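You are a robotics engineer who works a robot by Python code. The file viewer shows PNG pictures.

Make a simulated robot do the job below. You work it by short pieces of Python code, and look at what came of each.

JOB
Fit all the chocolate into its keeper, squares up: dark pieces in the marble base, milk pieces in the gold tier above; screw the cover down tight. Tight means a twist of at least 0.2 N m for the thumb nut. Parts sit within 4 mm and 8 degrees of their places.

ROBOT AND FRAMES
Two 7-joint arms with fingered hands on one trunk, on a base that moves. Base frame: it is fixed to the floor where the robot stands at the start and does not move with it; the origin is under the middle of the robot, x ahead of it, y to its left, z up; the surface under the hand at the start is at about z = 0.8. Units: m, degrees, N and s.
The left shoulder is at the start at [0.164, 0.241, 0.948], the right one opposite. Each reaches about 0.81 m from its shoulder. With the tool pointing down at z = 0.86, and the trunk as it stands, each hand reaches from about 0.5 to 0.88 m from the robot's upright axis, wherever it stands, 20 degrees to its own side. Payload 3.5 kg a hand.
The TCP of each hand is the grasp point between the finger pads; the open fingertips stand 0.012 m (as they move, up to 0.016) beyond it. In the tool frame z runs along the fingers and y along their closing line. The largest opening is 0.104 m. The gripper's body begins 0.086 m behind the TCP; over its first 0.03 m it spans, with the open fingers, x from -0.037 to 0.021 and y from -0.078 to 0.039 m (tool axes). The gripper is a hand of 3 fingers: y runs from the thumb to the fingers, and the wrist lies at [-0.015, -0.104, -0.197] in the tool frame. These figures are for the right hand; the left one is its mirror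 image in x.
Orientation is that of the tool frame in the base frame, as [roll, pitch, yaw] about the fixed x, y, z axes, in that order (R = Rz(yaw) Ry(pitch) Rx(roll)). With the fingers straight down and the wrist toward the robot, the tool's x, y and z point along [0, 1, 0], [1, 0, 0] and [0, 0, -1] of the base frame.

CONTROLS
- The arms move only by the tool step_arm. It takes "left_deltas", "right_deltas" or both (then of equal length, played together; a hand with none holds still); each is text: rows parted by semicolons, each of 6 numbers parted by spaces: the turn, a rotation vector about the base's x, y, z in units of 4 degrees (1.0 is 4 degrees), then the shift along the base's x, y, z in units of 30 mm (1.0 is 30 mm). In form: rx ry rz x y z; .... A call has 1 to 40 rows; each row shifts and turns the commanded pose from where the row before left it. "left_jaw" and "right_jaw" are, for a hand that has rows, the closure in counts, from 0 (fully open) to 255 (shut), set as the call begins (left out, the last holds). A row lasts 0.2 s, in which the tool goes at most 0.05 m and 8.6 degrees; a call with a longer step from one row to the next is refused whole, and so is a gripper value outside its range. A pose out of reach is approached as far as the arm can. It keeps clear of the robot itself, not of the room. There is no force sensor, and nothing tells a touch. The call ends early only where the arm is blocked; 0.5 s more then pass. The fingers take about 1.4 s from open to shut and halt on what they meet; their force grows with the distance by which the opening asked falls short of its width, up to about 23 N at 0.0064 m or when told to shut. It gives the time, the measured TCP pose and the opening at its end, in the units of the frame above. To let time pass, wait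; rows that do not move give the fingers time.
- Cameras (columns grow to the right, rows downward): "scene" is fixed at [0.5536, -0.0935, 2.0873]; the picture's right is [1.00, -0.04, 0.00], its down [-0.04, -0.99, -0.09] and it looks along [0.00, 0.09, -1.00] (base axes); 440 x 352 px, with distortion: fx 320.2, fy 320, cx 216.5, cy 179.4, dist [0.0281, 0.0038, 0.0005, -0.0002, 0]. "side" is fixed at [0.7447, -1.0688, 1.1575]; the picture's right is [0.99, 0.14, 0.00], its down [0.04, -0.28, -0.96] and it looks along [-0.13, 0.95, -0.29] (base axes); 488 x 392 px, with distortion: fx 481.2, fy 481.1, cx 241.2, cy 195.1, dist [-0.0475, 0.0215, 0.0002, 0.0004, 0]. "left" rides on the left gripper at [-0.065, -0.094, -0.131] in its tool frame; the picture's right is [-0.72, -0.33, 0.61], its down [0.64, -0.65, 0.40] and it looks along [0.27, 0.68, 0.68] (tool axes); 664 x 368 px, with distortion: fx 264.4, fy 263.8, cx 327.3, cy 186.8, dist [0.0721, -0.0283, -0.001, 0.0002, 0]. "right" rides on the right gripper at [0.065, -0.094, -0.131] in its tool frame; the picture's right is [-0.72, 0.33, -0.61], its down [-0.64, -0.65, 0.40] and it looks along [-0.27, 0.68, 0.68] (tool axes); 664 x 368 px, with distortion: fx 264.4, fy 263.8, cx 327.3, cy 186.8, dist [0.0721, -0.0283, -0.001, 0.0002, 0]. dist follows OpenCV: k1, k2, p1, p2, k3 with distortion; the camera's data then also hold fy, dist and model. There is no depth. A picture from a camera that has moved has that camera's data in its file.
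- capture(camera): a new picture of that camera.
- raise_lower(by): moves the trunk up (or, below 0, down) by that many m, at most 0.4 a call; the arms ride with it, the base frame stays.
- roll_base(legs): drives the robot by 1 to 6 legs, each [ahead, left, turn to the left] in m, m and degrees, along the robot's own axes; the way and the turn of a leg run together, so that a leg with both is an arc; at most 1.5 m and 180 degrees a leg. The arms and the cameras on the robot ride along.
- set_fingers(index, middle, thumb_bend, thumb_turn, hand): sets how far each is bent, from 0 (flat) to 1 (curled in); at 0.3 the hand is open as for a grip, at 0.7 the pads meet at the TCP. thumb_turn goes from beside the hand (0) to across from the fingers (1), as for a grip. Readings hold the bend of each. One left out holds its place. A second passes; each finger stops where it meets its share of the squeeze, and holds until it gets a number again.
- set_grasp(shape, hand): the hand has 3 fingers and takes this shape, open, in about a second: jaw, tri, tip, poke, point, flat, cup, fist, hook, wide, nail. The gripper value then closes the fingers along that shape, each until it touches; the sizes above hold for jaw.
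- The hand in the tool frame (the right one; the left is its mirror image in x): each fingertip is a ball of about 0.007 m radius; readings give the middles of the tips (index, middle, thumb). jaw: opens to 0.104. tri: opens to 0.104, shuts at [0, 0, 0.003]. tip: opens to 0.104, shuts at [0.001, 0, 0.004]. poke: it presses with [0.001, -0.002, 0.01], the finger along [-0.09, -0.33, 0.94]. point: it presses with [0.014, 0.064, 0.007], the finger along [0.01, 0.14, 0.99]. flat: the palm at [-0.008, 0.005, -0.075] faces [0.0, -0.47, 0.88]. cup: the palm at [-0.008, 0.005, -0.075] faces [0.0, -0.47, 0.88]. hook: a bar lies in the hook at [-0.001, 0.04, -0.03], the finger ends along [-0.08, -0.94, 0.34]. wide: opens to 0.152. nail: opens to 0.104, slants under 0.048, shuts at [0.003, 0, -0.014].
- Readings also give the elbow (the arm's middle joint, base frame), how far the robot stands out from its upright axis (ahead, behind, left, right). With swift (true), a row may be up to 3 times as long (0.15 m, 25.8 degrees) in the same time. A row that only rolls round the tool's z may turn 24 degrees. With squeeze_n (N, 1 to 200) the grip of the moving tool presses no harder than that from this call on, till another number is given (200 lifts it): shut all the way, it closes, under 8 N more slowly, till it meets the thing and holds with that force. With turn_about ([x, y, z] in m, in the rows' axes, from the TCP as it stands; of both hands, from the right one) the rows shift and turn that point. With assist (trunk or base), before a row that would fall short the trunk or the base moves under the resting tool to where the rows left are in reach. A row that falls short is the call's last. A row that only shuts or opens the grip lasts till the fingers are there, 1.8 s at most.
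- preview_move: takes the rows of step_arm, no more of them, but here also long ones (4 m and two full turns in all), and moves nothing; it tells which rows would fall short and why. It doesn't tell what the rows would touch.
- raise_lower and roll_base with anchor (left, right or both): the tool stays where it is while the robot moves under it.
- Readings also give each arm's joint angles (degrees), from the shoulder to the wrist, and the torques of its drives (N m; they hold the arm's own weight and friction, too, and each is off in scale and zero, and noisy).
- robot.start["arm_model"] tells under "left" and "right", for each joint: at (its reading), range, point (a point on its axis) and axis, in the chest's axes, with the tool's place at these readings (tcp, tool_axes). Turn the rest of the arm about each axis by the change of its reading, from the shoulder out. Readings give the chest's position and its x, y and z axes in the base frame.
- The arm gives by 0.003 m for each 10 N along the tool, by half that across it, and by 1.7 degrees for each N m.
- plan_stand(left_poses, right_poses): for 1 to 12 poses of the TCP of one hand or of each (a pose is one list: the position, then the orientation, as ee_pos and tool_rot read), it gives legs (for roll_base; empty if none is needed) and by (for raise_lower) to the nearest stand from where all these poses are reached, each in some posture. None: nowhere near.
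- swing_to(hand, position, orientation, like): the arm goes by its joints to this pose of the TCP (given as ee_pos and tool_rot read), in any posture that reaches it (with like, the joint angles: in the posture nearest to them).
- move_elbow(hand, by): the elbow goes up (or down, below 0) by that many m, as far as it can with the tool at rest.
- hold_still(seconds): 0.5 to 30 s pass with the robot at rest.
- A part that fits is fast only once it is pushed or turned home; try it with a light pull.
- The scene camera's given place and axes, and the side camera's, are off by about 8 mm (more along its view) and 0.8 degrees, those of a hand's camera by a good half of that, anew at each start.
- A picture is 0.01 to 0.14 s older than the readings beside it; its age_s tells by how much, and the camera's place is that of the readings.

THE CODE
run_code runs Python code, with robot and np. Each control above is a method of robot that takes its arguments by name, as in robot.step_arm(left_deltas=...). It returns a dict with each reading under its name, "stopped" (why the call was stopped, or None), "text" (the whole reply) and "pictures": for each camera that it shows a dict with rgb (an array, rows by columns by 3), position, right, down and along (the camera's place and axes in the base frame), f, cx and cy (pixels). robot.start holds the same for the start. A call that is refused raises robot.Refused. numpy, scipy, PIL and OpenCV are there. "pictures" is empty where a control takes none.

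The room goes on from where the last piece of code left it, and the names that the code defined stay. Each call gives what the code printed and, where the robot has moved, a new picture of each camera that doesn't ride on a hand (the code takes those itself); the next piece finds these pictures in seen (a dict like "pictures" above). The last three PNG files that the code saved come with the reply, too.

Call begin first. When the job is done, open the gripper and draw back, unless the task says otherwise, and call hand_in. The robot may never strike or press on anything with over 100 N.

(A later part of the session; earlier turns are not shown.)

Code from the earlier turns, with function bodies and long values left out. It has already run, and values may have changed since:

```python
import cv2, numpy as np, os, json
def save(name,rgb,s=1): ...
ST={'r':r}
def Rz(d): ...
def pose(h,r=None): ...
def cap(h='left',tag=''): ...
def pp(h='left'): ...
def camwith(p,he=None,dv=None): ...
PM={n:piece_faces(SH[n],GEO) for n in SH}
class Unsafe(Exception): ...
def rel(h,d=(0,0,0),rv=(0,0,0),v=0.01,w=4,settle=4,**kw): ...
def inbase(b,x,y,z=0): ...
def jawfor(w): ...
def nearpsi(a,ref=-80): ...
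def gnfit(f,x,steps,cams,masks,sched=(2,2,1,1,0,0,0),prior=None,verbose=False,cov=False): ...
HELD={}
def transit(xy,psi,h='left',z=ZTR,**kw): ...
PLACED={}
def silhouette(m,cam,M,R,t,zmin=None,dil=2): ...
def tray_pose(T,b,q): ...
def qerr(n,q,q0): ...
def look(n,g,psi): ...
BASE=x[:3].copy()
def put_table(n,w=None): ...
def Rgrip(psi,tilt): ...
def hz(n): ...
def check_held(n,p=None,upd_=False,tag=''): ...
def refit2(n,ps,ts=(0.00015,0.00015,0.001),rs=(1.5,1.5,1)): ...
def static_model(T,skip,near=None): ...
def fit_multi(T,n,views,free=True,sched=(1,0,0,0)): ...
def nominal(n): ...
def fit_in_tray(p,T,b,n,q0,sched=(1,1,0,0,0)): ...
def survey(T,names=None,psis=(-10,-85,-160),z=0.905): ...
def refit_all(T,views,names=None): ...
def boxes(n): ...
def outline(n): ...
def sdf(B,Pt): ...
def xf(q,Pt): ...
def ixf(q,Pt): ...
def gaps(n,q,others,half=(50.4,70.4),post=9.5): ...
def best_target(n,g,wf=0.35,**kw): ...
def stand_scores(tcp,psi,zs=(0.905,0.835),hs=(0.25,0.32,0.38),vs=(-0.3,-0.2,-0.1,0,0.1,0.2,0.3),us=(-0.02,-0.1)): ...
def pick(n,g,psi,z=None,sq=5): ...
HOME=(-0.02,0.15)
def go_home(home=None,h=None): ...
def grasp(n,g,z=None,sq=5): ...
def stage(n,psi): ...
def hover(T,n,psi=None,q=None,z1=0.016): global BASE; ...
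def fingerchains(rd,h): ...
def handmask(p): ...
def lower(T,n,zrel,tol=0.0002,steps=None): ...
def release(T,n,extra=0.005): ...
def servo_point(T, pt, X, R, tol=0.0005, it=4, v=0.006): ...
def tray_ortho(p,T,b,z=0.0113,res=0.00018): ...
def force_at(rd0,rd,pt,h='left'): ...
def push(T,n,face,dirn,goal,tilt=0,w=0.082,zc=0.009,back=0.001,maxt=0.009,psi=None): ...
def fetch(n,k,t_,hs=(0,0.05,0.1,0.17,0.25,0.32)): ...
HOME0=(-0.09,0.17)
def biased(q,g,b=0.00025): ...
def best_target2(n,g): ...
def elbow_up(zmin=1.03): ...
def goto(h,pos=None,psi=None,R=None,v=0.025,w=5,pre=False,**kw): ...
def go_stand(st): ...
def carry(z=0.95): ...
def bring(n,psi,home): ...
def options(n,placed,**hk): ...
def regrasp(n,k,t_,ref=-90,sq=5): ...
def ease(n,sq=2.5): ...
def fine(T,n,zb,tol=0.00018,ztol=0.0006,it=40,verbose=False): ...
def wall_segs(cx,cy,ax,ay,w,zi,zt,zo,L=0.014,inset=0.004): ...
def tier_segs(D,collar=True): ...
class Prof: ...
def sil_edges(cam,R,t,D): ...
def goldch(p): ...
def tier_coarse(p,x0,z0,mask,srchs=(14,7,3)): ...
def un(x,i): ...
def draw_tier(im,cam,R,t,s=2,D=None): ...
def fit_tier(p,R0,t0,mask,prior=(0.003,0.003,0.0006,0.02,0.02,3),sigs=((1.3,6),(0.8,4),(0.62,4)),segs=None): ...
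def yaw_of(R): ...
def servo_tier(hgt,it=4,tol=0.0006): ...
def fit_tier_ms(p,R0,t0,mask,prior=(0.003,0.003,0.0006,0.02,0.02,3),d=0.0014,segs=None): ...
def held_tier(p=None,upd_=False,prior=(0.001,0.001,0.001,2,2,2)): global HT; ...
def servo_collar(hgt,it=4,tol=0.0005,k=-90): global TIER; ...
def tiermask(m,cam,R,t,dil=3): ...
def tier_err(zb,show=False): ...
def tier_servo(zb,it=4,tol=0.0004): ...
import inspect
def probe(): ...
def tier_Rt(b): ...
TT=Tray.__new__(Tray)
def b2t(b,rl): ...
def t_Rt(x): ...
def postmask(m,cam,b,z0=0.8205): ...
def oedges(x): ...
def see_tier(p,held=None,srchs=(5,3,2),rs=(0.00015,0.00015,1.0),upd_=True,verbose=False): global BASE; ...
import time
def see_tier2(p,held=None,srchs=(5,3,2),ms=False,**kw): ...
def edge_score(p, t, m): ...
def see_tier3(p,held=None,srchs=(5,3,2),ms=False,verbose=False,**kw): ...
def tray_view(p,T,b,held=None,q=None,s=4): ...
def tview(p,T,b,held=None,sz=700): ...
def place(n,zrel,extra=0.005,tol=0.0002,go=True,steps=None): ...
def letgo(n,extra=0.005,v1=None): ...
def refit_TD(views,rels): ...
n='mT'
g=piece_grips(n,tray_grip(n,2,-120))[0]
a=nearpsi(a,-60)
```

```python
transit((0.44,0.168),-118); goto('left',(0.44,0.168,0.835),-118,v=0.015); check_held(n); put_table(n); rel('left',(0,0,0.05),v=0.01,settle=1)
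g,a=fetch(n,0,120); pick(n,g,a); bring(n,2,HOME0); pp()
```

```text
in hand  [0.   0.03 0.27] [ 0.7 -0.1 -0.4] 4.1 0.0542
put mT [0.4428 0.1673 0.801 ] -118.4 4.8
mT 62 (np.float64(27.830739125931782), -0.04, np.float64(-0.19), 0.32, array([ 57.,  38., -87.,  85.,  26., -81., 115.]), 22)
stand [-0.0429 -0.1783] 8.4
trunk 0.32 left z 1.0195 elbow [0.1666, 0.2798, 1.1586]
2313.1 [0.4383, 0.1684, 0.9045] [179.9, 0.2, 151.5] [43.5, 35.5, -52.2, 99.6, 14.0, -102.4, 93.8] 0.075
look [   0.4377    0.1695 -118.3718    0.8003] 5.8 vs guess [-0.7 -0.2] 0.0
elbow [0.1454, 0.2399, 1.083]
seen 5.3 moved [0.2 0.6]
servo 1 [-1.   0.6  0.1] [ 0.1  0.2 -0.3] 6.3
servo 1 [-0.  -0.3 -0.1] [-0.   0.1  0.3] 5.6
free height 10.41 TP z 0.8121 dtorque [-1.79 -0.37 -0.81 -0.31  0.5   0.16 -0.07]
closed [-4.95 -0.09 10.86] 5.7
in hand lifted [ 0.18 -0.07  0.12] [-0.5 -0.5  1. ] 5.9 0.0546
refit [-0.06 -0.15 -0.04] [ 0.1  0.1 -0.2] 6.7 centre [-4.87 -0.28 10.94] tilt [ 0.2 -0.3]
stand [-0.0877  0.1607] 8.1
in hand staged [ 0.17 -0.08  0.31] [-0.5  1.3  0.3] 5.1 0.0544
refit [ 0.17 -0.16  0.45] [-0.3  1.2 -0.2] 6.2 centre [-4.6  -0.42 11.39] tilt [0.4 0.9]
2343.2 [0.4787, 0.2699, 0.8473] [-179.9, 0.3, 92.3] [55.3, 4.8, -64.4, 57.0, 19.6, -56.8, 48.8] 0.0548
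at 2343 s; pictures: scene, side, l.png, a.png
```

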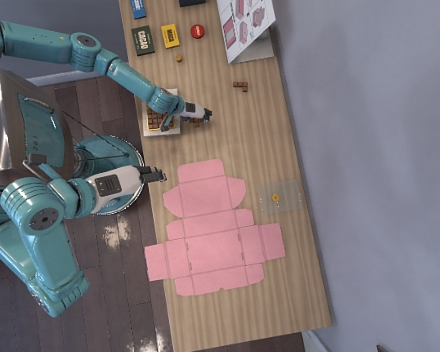

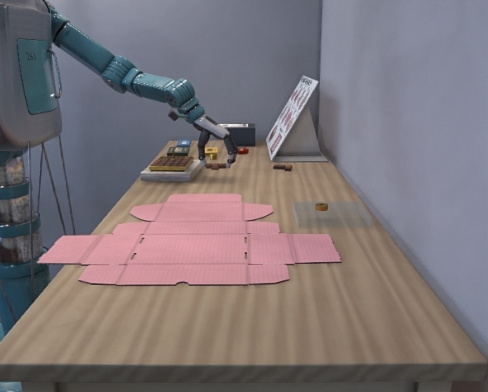

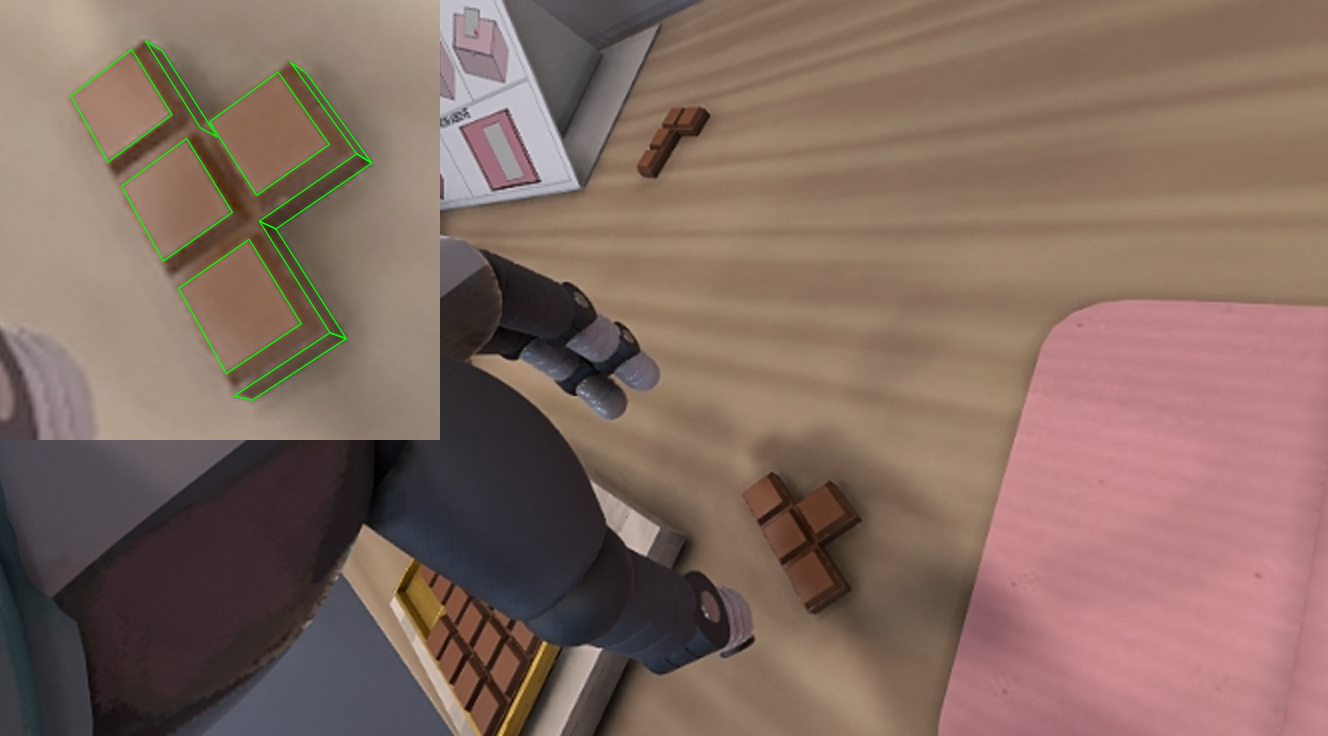

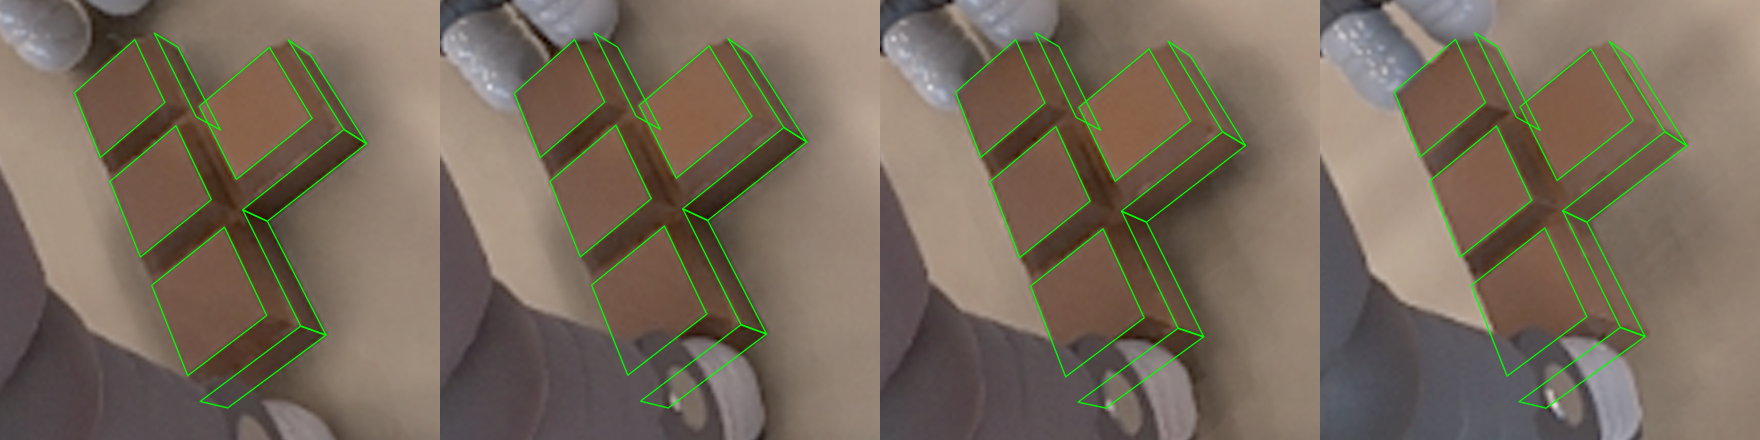

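```python
q=biased(best_target2(n,g),g,0.0002); hover(TT,n,q=q); print(TT.rel,TT.score); p=cap(); refit2(n,ST['obs']+[p])
if place(n,0.0060,extra=0.005): survey(TT,psis=(20,-30,-80)); print(TT.rel)
```

```text
target offset [-0.13 -0.25  0.21] {'wall': 0.92, 'post': 1.19, 'mZ': 0.87, 'mS5': 1.0}
tray [0.3337 0.3109 3.025  0.0001]
tray servo z=40.0 2 [ 0.2  -0.04 -0.45] -0.02 tilt [-0.3 -1.3]
in hand  [ 0.18 -0.08 -0.  ] [ 0.9 -0.9 -0.1] 7.8 0.0542
in hand  [-0.    0.02  0.23] [ 0.5 -0.7 -0.4] 7.8 0.0542
tray servo z=16.0 2 [-0.35 -0.62 -0.26] -0.07 tilt [-0.4 -1.3]
in hand  [-0.03  0.03  0.25] [ 0.4 -0.3 -0.4] 7.7 0.0542
[-0.0004 -0.0004  0.8998] 1.7535565861735065
refit [0.08 0.13 0.34] [ 0.5 -0.4 -0.4] 8.0 centre [-4.55 -0.33 11.73] tilt [-0.1  0.5]
tray servo z=12.5 3 [-0.39  0.3  -0.48] 0.02 tilt [ 0.1 -0.9]
in hand  [-0.05  0.06  0.06] [-0.4 -0.1  0.1] 7.6 0.0542
tray servo z=8.0 4 [0.16 0.48 0.42] 0.03 tilt [ 0.1 -0.9]
in hand  [-0.06  0.04  0.05] [-0.4  0.2  0.1] 8.1 0.0542
fine 39 [-0.44 -0.59  0.61  0.04]
in hand  [-0.13  0.06  0.32] [-0.3  0.1 -0.1] 8.7 0.0541
F [-0.2 -0.1  0.3] [ 0.0002 -0.0005  0.3741] 1.94
released [-0.81  0.42  0.33] 5.2
mZ xy,deg [ 0.21 -0.55  0.05] z 0.31 tilt [0.1 0.8] 7.6
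mI xy,deg [ 0.61 -0.42 -0.06] z -0.10 tilt [0.3 0.1] 7.0
mS5 xy,deg [-0.14 -0.68  0.23] z 0.48 tilt [ 0.7 -0. ] 9.5
mP xy,deg [ 0.11  0.15 -0.23] z 0.10 tilt [-0.2  0.1] 7.1
mS xy,deg [ 0.64 -0.32 -0.38] z -0.18 tilt [-0.3  0.3] 9.4
mZ5 xy,deg [-0.27  0.01  0.16] z -0.07 tilt [-0.2 -0.1] 8.4
mT xy,deg [-0.69 -0.11  0.5 ] z 0.14 tilt [-0.2 -0. ] 7.9
[ 0.0002 -0.0005  0.4403]
at 2398 s; pictures: scene, side, t.png, s.png
```

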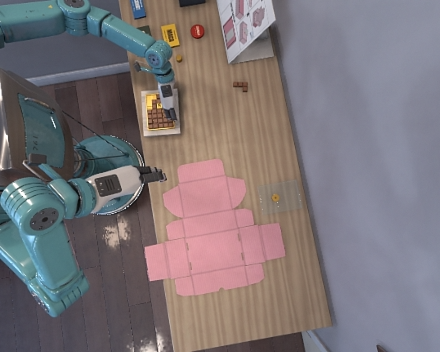

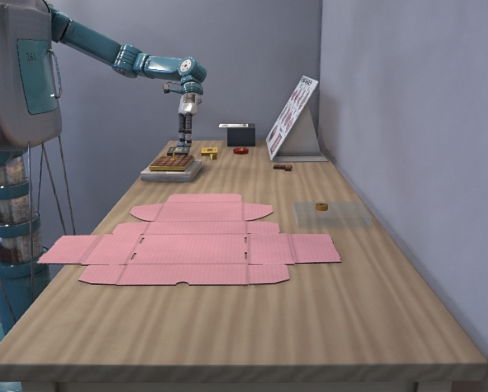

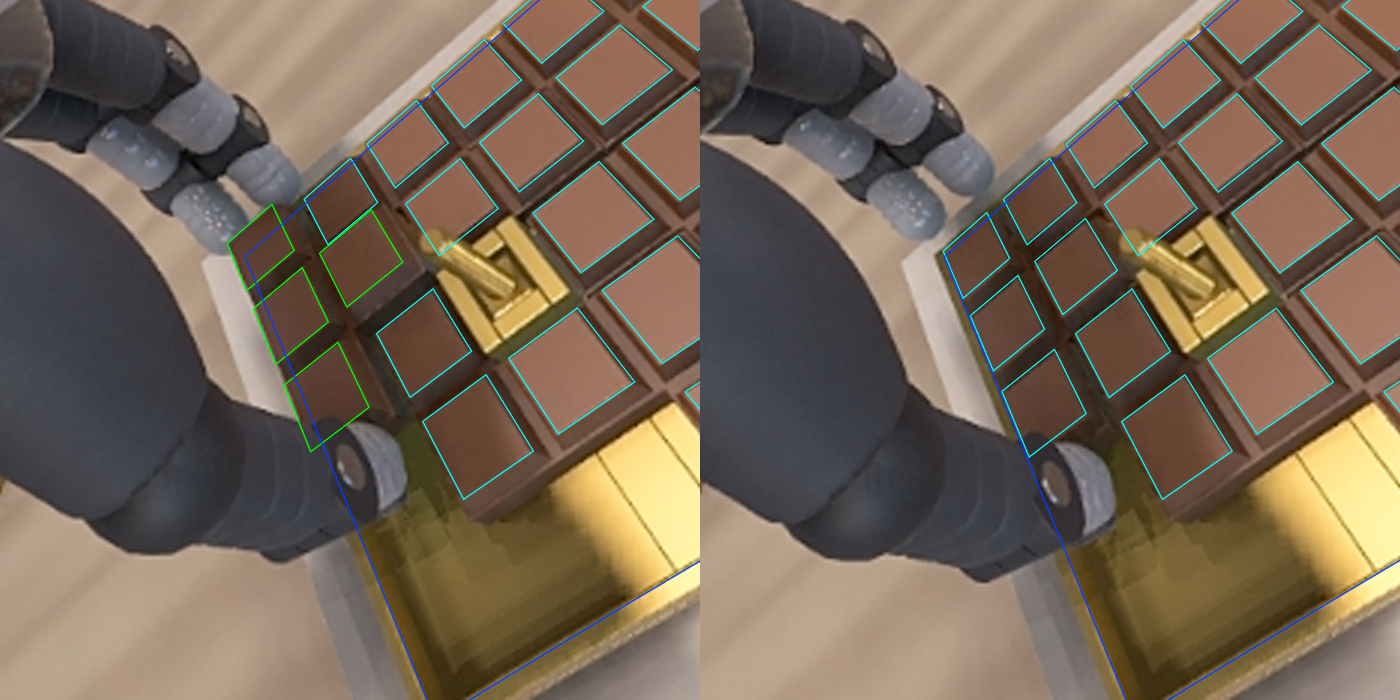

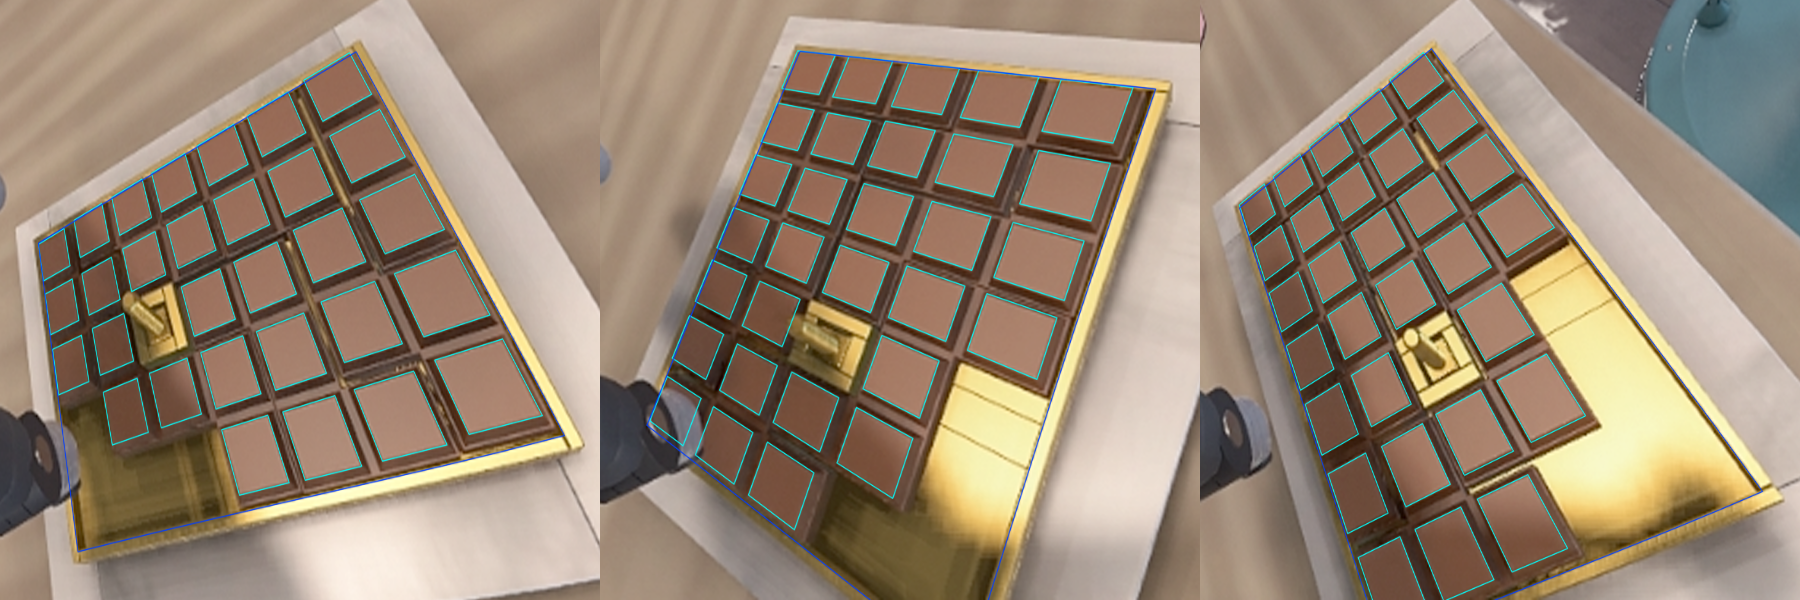

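```python
push(TT,'mT',(-0.0103,0.0595),(1,0),0.25,tilt=-8,zc=0.009,back=0.0014,maxt=0.006)
push(TT,'mS5',(-0.0297,0.024),(1,0),0.3,tilt=-8,zc=0.009,back=0.0014,maxt=0.006)
survey(TT,psis=(20,-30,-80)); print(TT.rel)
```

```text
point 1 [-5.2 -1.5  0.4]
point 2 [ 0.  -0.1 -0.9]
point 2 [-0.3 -1.1  0.7]
Traceback (most recent call last):
  File "code154", line 1, in <module>
    push(TT,'mT',(-0.0103,0.0595),(1,0),0.25,tilt=-8,zc=0.009,back=0.0014,maxt=0.006)
    ~~~~^^^^^^^^^^^^^^^^^^^^^^^^^^^^^^^^^^^^^^^^^^^^^^^^^^^^^^^^^^^^^^^^^^^^^^^^^^^^^
  File "code119", line 2, in see_tier3
    r0=TT.rel.copy(); t=_see0(p,held,srchs,upd_=False,**kw); x=TT.last[0]; m=scene_mask(p,TT,t,held); s0=edge_score(p,t,m)[0]
                        ~~~~~^^^^^^^^^^^^^^^^^^^^^^^^^^^^^^
Unsafe: tier fit (array([ 0.3325,  0.3118,  2.1031,  0.0006,  0.0002, -0.0006,  0.3108]), 22.7781439200068, np.float64(0.048804161012448194), 10, [44, 0, 13, 0])
at 2410 s; pictures: scene, side, l.png
```

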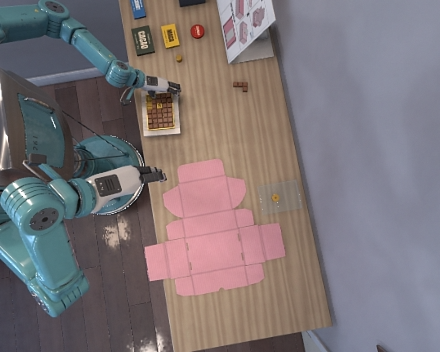

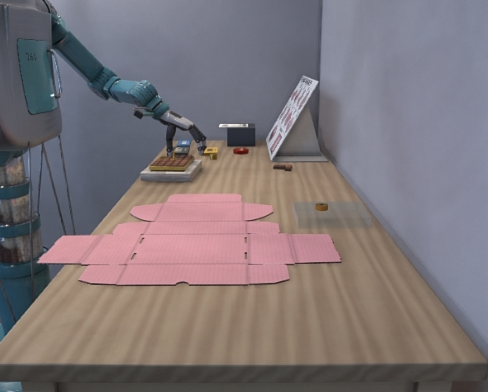

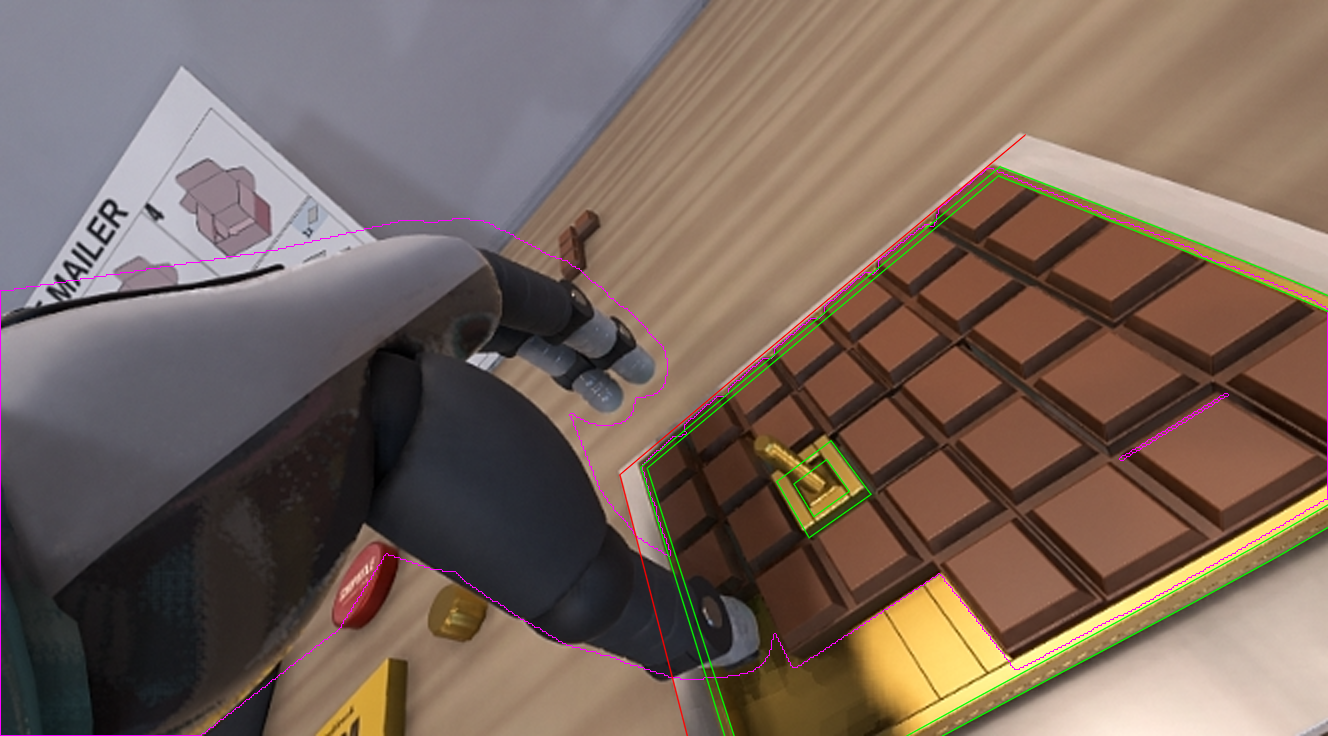

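```python
src=inspect.getsource(see_tier).replace('et>16','et>32').replace('def see_tier(','def _see0(').replace('sum(nn)<40','sum(nn)<25'); exec(src)
def relmeas(n,ref):
    p=cap(); b=TT.see(p); xr,_=fit_multi(TT,ref,[(p,b)],False,(1,0,0,0)); xn,e=fit_multi(TT,n,[(p,b)],False,(1,0,0,0))
    dr=qerr(ref,xr,PLACED[ref]); out=qerr(n,xn,nominal(n))-np.r_[dr[:2],0]; print(n,out,'ref',dr,round(e,1)); return out,p
o,p=relmeas('mT','mS5'); rd0=p['rd']
for k in range(8):
    if o[0]>0.2: break
    rel('left',Rz(2.5)@[0.0005,0,0],v=0.0005,settle=3); o,p=relmeas('mT','mS5'); F=force_at(rd0,p['rd'],np.array([0,-0.049,0.003])); print(F.round(1))
    if F[0]>2: break
rel('left',(-0.003,0,0),v=0.002,settle=2); rel('left',(0,0,0.012),v=0.005,settle=1); rel('left',(0,0,0.055),v=0.015,settle=1)
survey(TT,psis=(20,-30,-80)); print(TT.rel)
```

```text
mT [0.54 0.05 0.67] ref [0.59 0.26 0.26] 8.6
mZ xy,deg [ 0.32 -0.6   0.05] z 0.14 tilt [0.  0.5] 7.3
mI xy,deg [ 0.61 -0.51 -0.05] z -0.22 tilt [0. 0.] 6.8
mS5 xy,deg [-0.17 -0.68  0.23] z 0.24 tilt [0.5 0.2] 10.1
mP xy,deg [ 0.16  0.1  -0.15] z -0.05 tilt [-0.3 -0. ] 7.1
mS xy,deg [ 0.6  -0.31 -0.4 ] z -0.20 tilt [-0.1  0.3] 8.7
mZ5 xy,deg [-0.3  -0.01  0.15] z -0.16 tilt [-0.2  0.1] 8.5
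mT xy,deg [-0.61 -0.1   0.48] z -0.06 tilt [-0.  -0.1] 8.1
[ 0.0002 -0.0005  0.4318]
at 2421 s; pictures: scene, side, s.png
```

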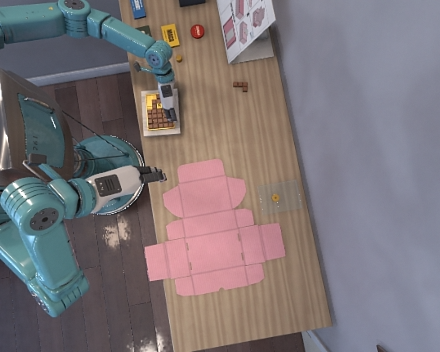

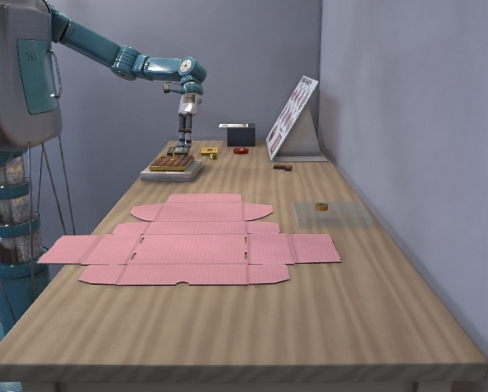

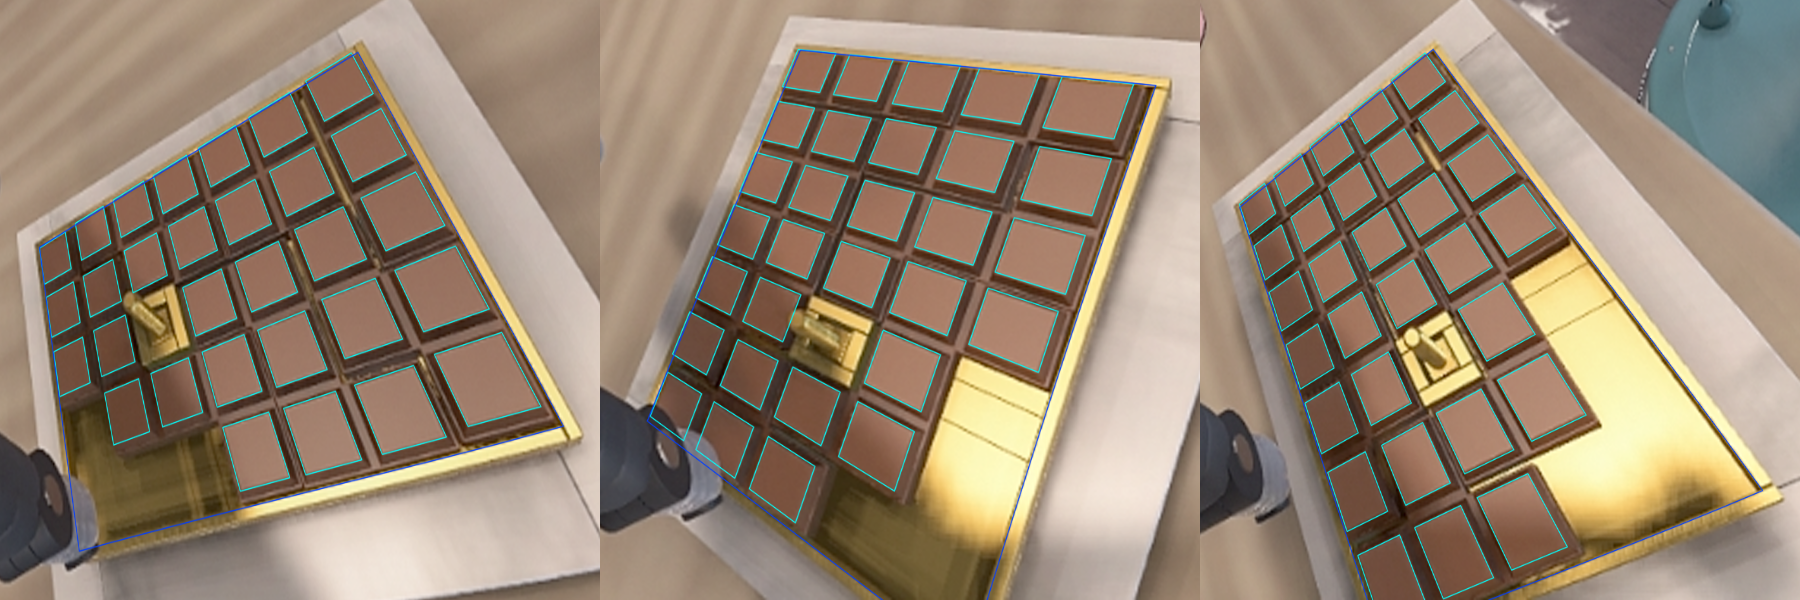

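```python
def push2(n,ref,face,dirn,amount,tilt=-8,w=0.082,zc=0.009,back=0.0014,maxt=0.006):
    T=TT; b=np.r_[T.pose,0]; dirn=np.array(dirn,float); psi=nearpsi(b[2]+np.degrees(np.arctan2(dirn[1],dirn[0])),-60)
    R=Rgrip(psi,tilt); X=np.r_[np.array(face)-dirn*(0.008+back),zc]; TH=np.array([0,-w/2-0.0078,0.0026]); tcp=inbase(b,X[0],X[1],0)-R@TH
    goto('left',(tcp[0],tcp[1],0.905),psi,R,left_jaw=jawfor(w),squeeze_n=5)
    servo_point(T,TH,X+[0,0,0.03],R,tol=0.0015,it=3,v=0.015); servo_point(T,TH,X+[0,0,0.012],R,tol=0.0007,it=3); servo_point(T,TH,X,R,tol=0.0006,it=3)
    o0,p=relmeas(n,ref); rd0=p['rd']; dw=Rz(b[2])@np.r_[dirn,0]; tot=0
    while tot<maxt:
        rel('left',dw*0.0005,v=0.0005,settle=3); tot+=0.0005; o,p=relmeas(n,ref); F=force_at(rd0,p['rd'],TH); mv=(o-o0)[:2]@dirn; print('  cmd %.1f moved %.2f'%(tot*1000,mv),F.round(1))
        if mv>=amount or F@dw>2: break
    rel('left',-dw*0.003,v=0.002,settle=2); rel('left',(0,0,0.012),v=0.005,settle=1); rel('left',(0,0,0.05),v=0.015,settle=1)
push2('mT','mZ',(-0.0103,0.0595),(1,0),0.8)
survey(TT,psis=(20,-30,-80)); print(TT.rel)
```

```text
point 1 [-0.2  1.1 -0.2]
Traceback (most recent call last):
  File "code156", line 11, in <module>
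    push2('mT','mZ',(-0.0103,0.0595),(1,0),0.8)
    ~~~~~^^^^^^^^^^^^^^^^^^^^^^^^^^^^^^^^^^^^^^
  File "code156", line 5, in push2
    servo_point(T,TH,X+[0,0,0.03],R,tol=0.0015,it=3,v=0.015); servo_point(T,TH,X+[0,0,0.012],R,tol=0.0007,it=3); servo_point(T,TH,X,R,tol=0.0006,it=3)
                                                              ~~~~~~~~~~~^^^^^^^^^^^^^^^^^^^^^^^^^^^^^^^^^^^^^^
  File "code60", line 8, in servo_point
    if np.linalg.norm(d[:2])>0.012: raise Unsafe('servo %s'%d)
                                    ^^^^^^^^^^^^^^^^^^^^^^^^^^
Unsafe: servo [-0.015  -0.0003 -0.0003]
at 2428 s; pictures: scene, side
```

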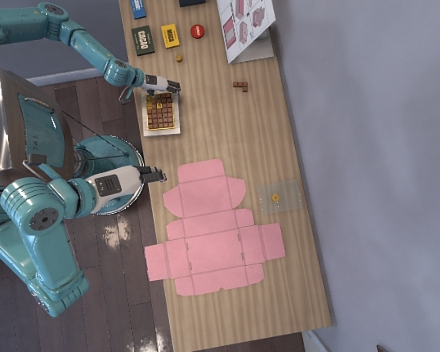

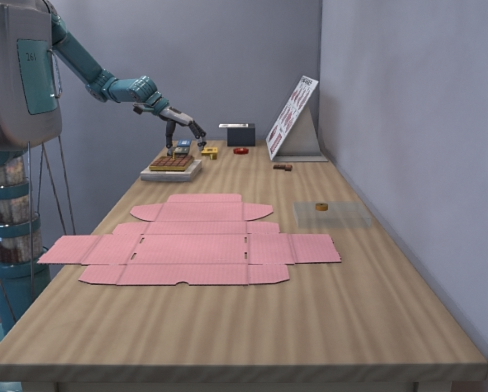

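```python
print(TT.rel,TT.pose,TT.last)
TT.rel=np.array([0.0002,-0.0005,0.43]); TT.pose=b2t(np.r_[BASE,0],TT.rel)[:3]
def see_by_pieces(p,held=None,srchs=None,skip=None,sched=(2,1,0,0,0),verbose=False,x0=None):
    cam=camwith(p); M=static_model(TT,skip or TT.skip); M['nown']=len(M['cl'])-8
    x0=np.r_[TT.pose,0] if x0 is None else x0; m=postmask(handmask(p),cam,x0,z0=TT.zf)
    if held: m=silhouette(m,cam,PM[held],cam['TR']@HELD[held][0],cam['TP']+cam['TR']@HELD[held][1],dil=3)
    if TT.skip: m=silhouette(m,cam,PM[TT.skip],*tray_pose(TT,x0,PLACED[TT.skip]),zmin=0.006,dil=2)
    x,e=gnfit(lambda x,i:(M,Rz(x[2]),np.array([x[0],x[1],TT.zf+x[3]])),x0,[1.5e-4,1.5e-4,0.15,1.5e-4],[cam],[m],sched=sched,prior=[0.003,0.003,2,0.001])
    if verbose: print('by pieces',x.round(4),round(e,1),(ST['sd']*[1e3,1e3,1,1e3]).round(2))
    TT.score=e
    if e>14 or np.abs(x[:2]-x0[:2]).max()>0.004: raise Unsafe('piece-based tier fit %s %s'%(x,e))
    return x
TT.skip=None
t0=time.time()
for p,b in ST['views']: print(b.round(4)); see_by_pieces(p,verbose=True)
p=cap(); b=see_by_pieces(p,verbose=True); print(time.time()-t0); save('t.png',tray_view(p,TT,b,s=3))
```

```text
[ 0.0002 -0.0005  0.0953] [0.321  0.3099 2.1101] (array([ 0.3207,  0.3104,  2.1381,  0.0006,  0.0002, -0.0005, -0.028 ]), 4.941959043173652, np.float64(0.045226511580291485), 8, [40, 0, 15, 0])
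[0.3349 0.3108 2.4763 0.0003]
by pieces [0.335  0.3108 2.4865 0.    ] 8.7 [0.01 0.01 0.01 0.03]
[ 0.3349  0.3112  2.4253 -0.0001]
by pieces [ 0.3351  0.3113  2.3753 -0.0005] 8.9 [0.01 0.01 0.01 0.03]
[0.3358 0.3107 2.5181 0.0003]
by pieces [0.3359 0.3105 2.5051 0.    ] 9.2 [0.01 0.01 0.01 0.03]
by pieces [0.3349 0.3107 2.5315 0.0004] 14.1 [0.01 0.01 0.01 0.02]
Traceback (most recent call last):
  File "code157", line 16, in <module>
    p=cap(); b=see_by_pieces(p,verbose=True); print(time.time()-t0); save('t.png',tray_view(p,TT,b,s=3))
               ~~~~~~~~~~~~~^^^^^^^^^^^^^^^^
  File "code157", line 11, in see_by_pieces
    if e>14 or np.abs(x[:2]-x0[:2]).max()>0.004: raise Unsafe('piece-based tier fit %s %s'%(x,e))
                                                 ^^^^^^^^^^^^^^^^^^^^^^^^^^^^^^^^^^^^^^^^^^^^^^^^
Unsafe: piece-based tier fit [0.3349 0.3107 2.5315 0.0004] 14.123493782737752
at 2428 s; pictures: none, as the robot has not moved
```

```python
exec(inspect.getsource(see_by_pieces).replace('e>14','e>20'))
TT.see=see_by_pieces
def push3(n,face,dirn,amount,tilt=-8,w=0.082,zc=0.009,back=0.0014,maxt=0.006):
    T=TT; T.skip=None; b=np.r_[T.pose,0]; dirn=np.array(dirn,float); psi=nearpsi(b[2]+np.degrees(np.arctan2(dirn[1],dirn[0])),-60)
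    R=Rgrip(psi,tilt); X=np.r_[np.array(face)-dirn*(0.008+back),zc]; TH=np.array([0,-w/2-0.0078,0.0026]); tcp=inbase(b,X[0],X[1],0)-R@TH
    if pose('left')[0][2]<0.895: rel('left',(0,0,0.905-pose('left')[0][2]),v=0.012,settle=1)
    goto('left',(tcp[0],tcp[1],0.905),psi,R,left_jaw=jawfor(w),squeeze_n=5)
    servo_point(T,TH,X+[0,0,0.03],R,tol=0.0015,it=3,v=0.015); servo_point(T,TH,X+[0,0,0.012],R,tol=0.0007,it=3); servo_point(T,TH,X,R,tol=0.0006,it=3)
    T.skip=n
    def meas():
        p=cap(); b=T.see(p); x,e=fit_multi(T,n,[(p,b)],False,(1,0,0,0)); return qerr(n,x,nominal(n)),p
    try:
        o0,p=meas(); print('start',o0); rd0=p['rd']; dw=Rz(b[2])@np.r_[dirn,0]; tot=0
        while tot<maxt:
            rel('left',dw*0.0005,v=0.0005,settle=3); tot+=0.0005; o,p=meas(); F=force_at(rd0,p['rd'],TH); mv=(o-o0)[:2]@dirn; print('  cmd %.1f moved %.2f'%(tot*1000,mv),o,F.round(1))
            if mv>=amount or F@dw>2: break
    finally: T.skip=None
    PLACED[n][:2]+=(o-o0)[:2]/1000
    rel('left',-dw*0.003,v=0.002,settle=2); rel('left',(0,0,0.012),v=0.005,settle=1); rel('left',(0,0,0.05),v=0.015,settle=1)
push3('mT',(-0.0103,0.0595),(1,0),0.8)
push3('mS5',(-0.0297,0.024),(1,0),0.4)
TT.see=see_tier3; survey(TT,psis=(20,-30,-80)); print(TT.rel)
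```

```text
Traceback (most recent call last):
  File "code158", line 20, in <module>
    push3('mT',(-0.0103,0.0595),(1,0),0.8)
    ~~~~~^^^^^^^^^^^^^^^^^^^^^^^^^^^^^^^^^
  File "code158", line 8, in push3
    servo_point(T,TH,X+[0,0,0.03],R,tol=0.0015,it=3,v=0.015); servo_point(T,TH,X+[0,0,0.012],R,tol=0.0007,it=3); servo_point(T,TH,X,R,tol=0.0006,it=3)
    ~~~~~~~~~~~^^^^^^^^^^^^^^^^^^^^^^^^^^^^^^^^^^^^^^^^^^^^^
  File "code60", line 6, in servo_point
    p=cap(); b=T.see(p); cm=camwith(p); d=inbase(b,X[0],X[1],T.zf+b[3]+X[2])-(cm['TP']+cm['TR']@pt)
               ~~~~~^^^
Unsafe: piece-based tier fit [0.3347 0.3111 2.4959 0.0002] 22.03700541787424
at 2431 s; pictures: scene, side
```

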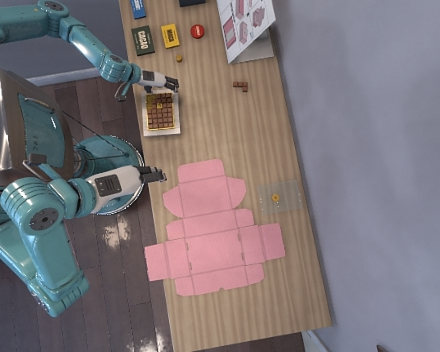

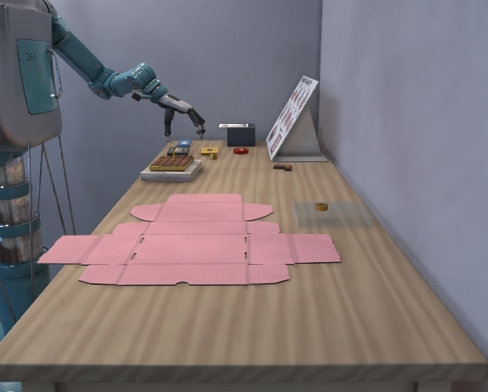

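```python
def see_by_pieces(p,held=None,srchs=None,sched=(2,1,0,0,0),verbose=False,x0=None):
    cam=camwith(p); M=static_model(TT,TT.skip); M['nown']=len(M['cl'])-8
    x0=np.r_[TT.pose,0] if x0 is None else x0; m=postmask(handmask(p),cam,x0,z0=TT.zf)
    if held: m=silhouette(m,cam,PM[held],cam['TR']@HELD[held][0],cam['TP']+cam['TR']@HELD[held][1],dil=3)
    if TT.skip: m=silhouette(m,cam,PM[TT.skip],*tray_pose(TT,x0,PLACED[TT.skip]),zmin=0.006,dil=2)
    x,e=gnfit(lambda x,i:(M,Rz(x[2]),np.array([x[0],x[1],TT.zf+x[3]])),x0,[1.5e-4,1.5e-4,0.15,1.5e-4],[cam],[m],sched=sched,prior=[0.003,0.003,2,0.001])
    if verbose: print('by pieces',x.round(4),round(e,1))
    TT.score=e
    if e>35 or np.abs(x[:2]-x0[:2]).max()>0.003 or abs(x[3])>0.002: raise Unsafe('piece-based tier fit %s %s'%(x,e))
    return x
TT.see=see_by_pieces
push3('mT',(-0.0103,0.0595),(1,0),0.8)
push3('mS5',(-0.0297,0.024),(1,0),0.4)
TT.see=see_tier3; survey(TT,psis=(20,-30,-80)); print(TT.rel)
```

```text
point 1 [ 0.9 -0.2  0.3]
point 1 [0.3 0.4 0.2]
point 2 [-0.4 -1.2 -0.9]
start [-0.11  0.73 -0.2 ]
  cmd 0.5 moved 0.00 [-0.11  0.75 -0.26] [-0.3 -0.2  0. ]
  cmd 1.0 moved -0.50 [-0.61 -0.01  0.45] [ 0.  -0.2  0. ]
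  cmd 1.5 moved -0.49 [-0.6   0.01  0.48] [ 0.2 -0.5 -0.5]
  cmd 2.0 moved -0.61 [-0.72  0.76  0.32] [-0.1 -0.3  0. ]
  cmd 2.5 moved -0.60 [-0.71  0.76  0.15] [-0.4 -0.1  0.3]
  cmd 3.0 moved -0.17 [-0.28  0.73 -0.18] [ 0.2 -0.5 -0.5]
  cmd 3.5 moved 0.70 [0.59 0.16 0.42] [ 0.6 -0.4 -0.7]
  cmd 4.0 moved 0.81 [ 0.7  -0.05  0.33] [ 1.  -0.6 -0.7]
point 2 [-0.7  0.5  0.3]
point 2 [-0.2 -0.3 -0.1]
point 1 [ 0.1 -0.   0.3]
start [-0.21 -0.68  0.22]
  cmd 0.5 moved -0.07 [-0.28 -0.65  0.3 ] [-0.2 -0.2 -0.3]
  cmd 1.0 moved -0.06 [-0.27 -0.67  0.25] [-0.1 -0.3  0. ]
  cmd 1.5 moved 0.02 [-0.19 -0.61  0.25] [-0.6 -0.3  0.6]
  cmd 2.0 moved 0.21 [-0.   -0.37  0.08] [-0.4 -0.1  0.3]
  cmd 2.5 moved 0.24 [ 0.03 -0.27  0.1 ] [-0.2 -0.1  0.2]
  cmd 3.0 moved 0.64 [ 0.43 -0.33 -0.05] [-0.  -0.1 -0.5]
goto err left [-0.002   0.003  -0.0018] 0.3
mZ xy,deg [ 0.39 -0.57  0.09] z 0.12 tilt [0.1 0.3] 7.7
mI xy,deg [ 0.65 -0.5  -0.04] z -0.21 tilt [0.3 0.1] 6.8
mS5 xy,deg [ 0.27 -0.62  0.1 ] z 0.30 tilt [0.5 0.3] 10.4
mP xy,deg [ 0.15  0.12 -0.21] z -0.03 tilt [-0.1  0.1] 7.0
mS xy,deg [ 0.67 -0.36 -0.41] z -0.27 tilt [-0.3  0.1] 9.0
mZ5 xy,deg [-0.23 -0.02  0.04] z -0.16 tilt [-0.2 -0. ] 8.1
mT xy,deg [ 0.71 -0.38  0.62] z -0.13 tilt [-0.2  0.3] 7.7
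[ 0.0002 -0.0004  0.1798]
at 2470 s; pictures: scene, side, s.png
```

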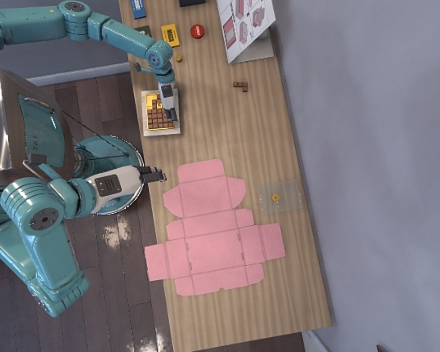

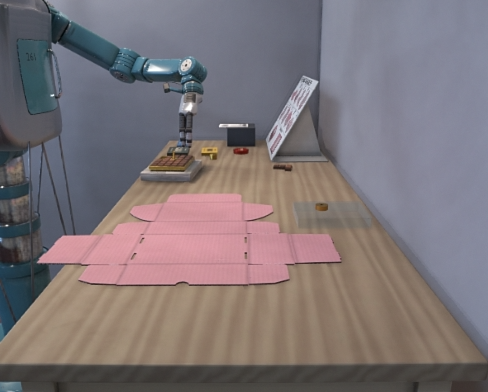

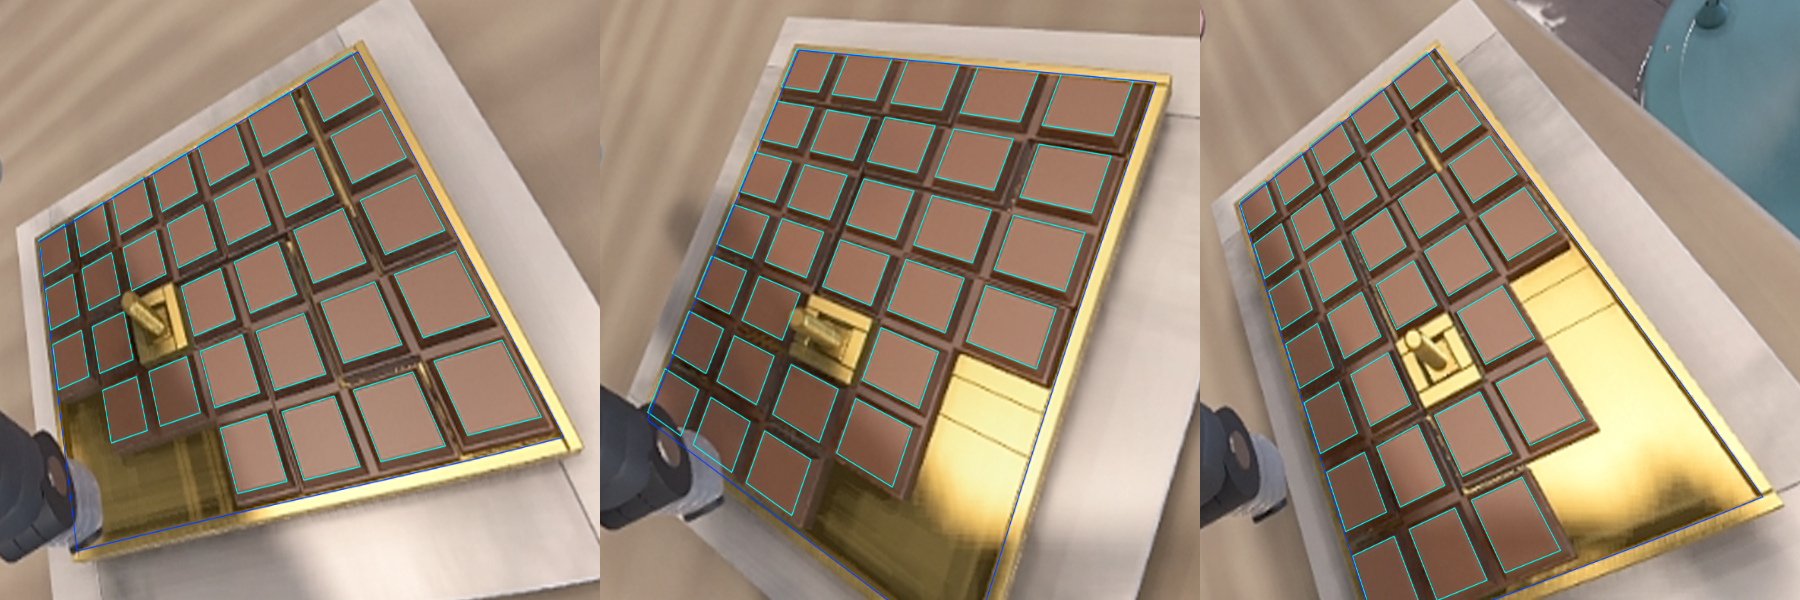

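```python
n='mJ'; g,a=fetch(n,1,-5); print(g)
```

```text
mJ -5 (np.float64(25.327309540670385), 0.02, np.float64(0.024), 0.17, array([ 82.,  42., -74.,  66.,  67., -49.,  14.]), 34)
stand [0.0111 0.0328] 8.6
trunk 0.17 left z 0.9316 elbow [0.2355, 0.4958, 0.9922]
elbow 0.9922 -> [0.2245, 0.5436, 1.1095]
2485.5 [0.6648, 0.4152, 0.9034] [179.8, 0.0, 85.0] [94.9, 40.6, -81.9, 66.3, 75.1, -55.2, 14.5] 0.0768
look [ 0.6428  0.4219 -4.063   0.8005] 4.7 vs guess [0.4 0.2] 0.9
elbow [0.2866, 0.4954, 1.0966]
{'k': 0, 't': np.float64(-5.0), 'w': np.float64(59.0), 'm': np.float64(4.5), 'off': np.float64(0.0), 'c': array([20., -5.]), 'tgt': (1, array([0, 4])), 'kt': 1}
at 2486 s; pictures: scene, side, l.png
```

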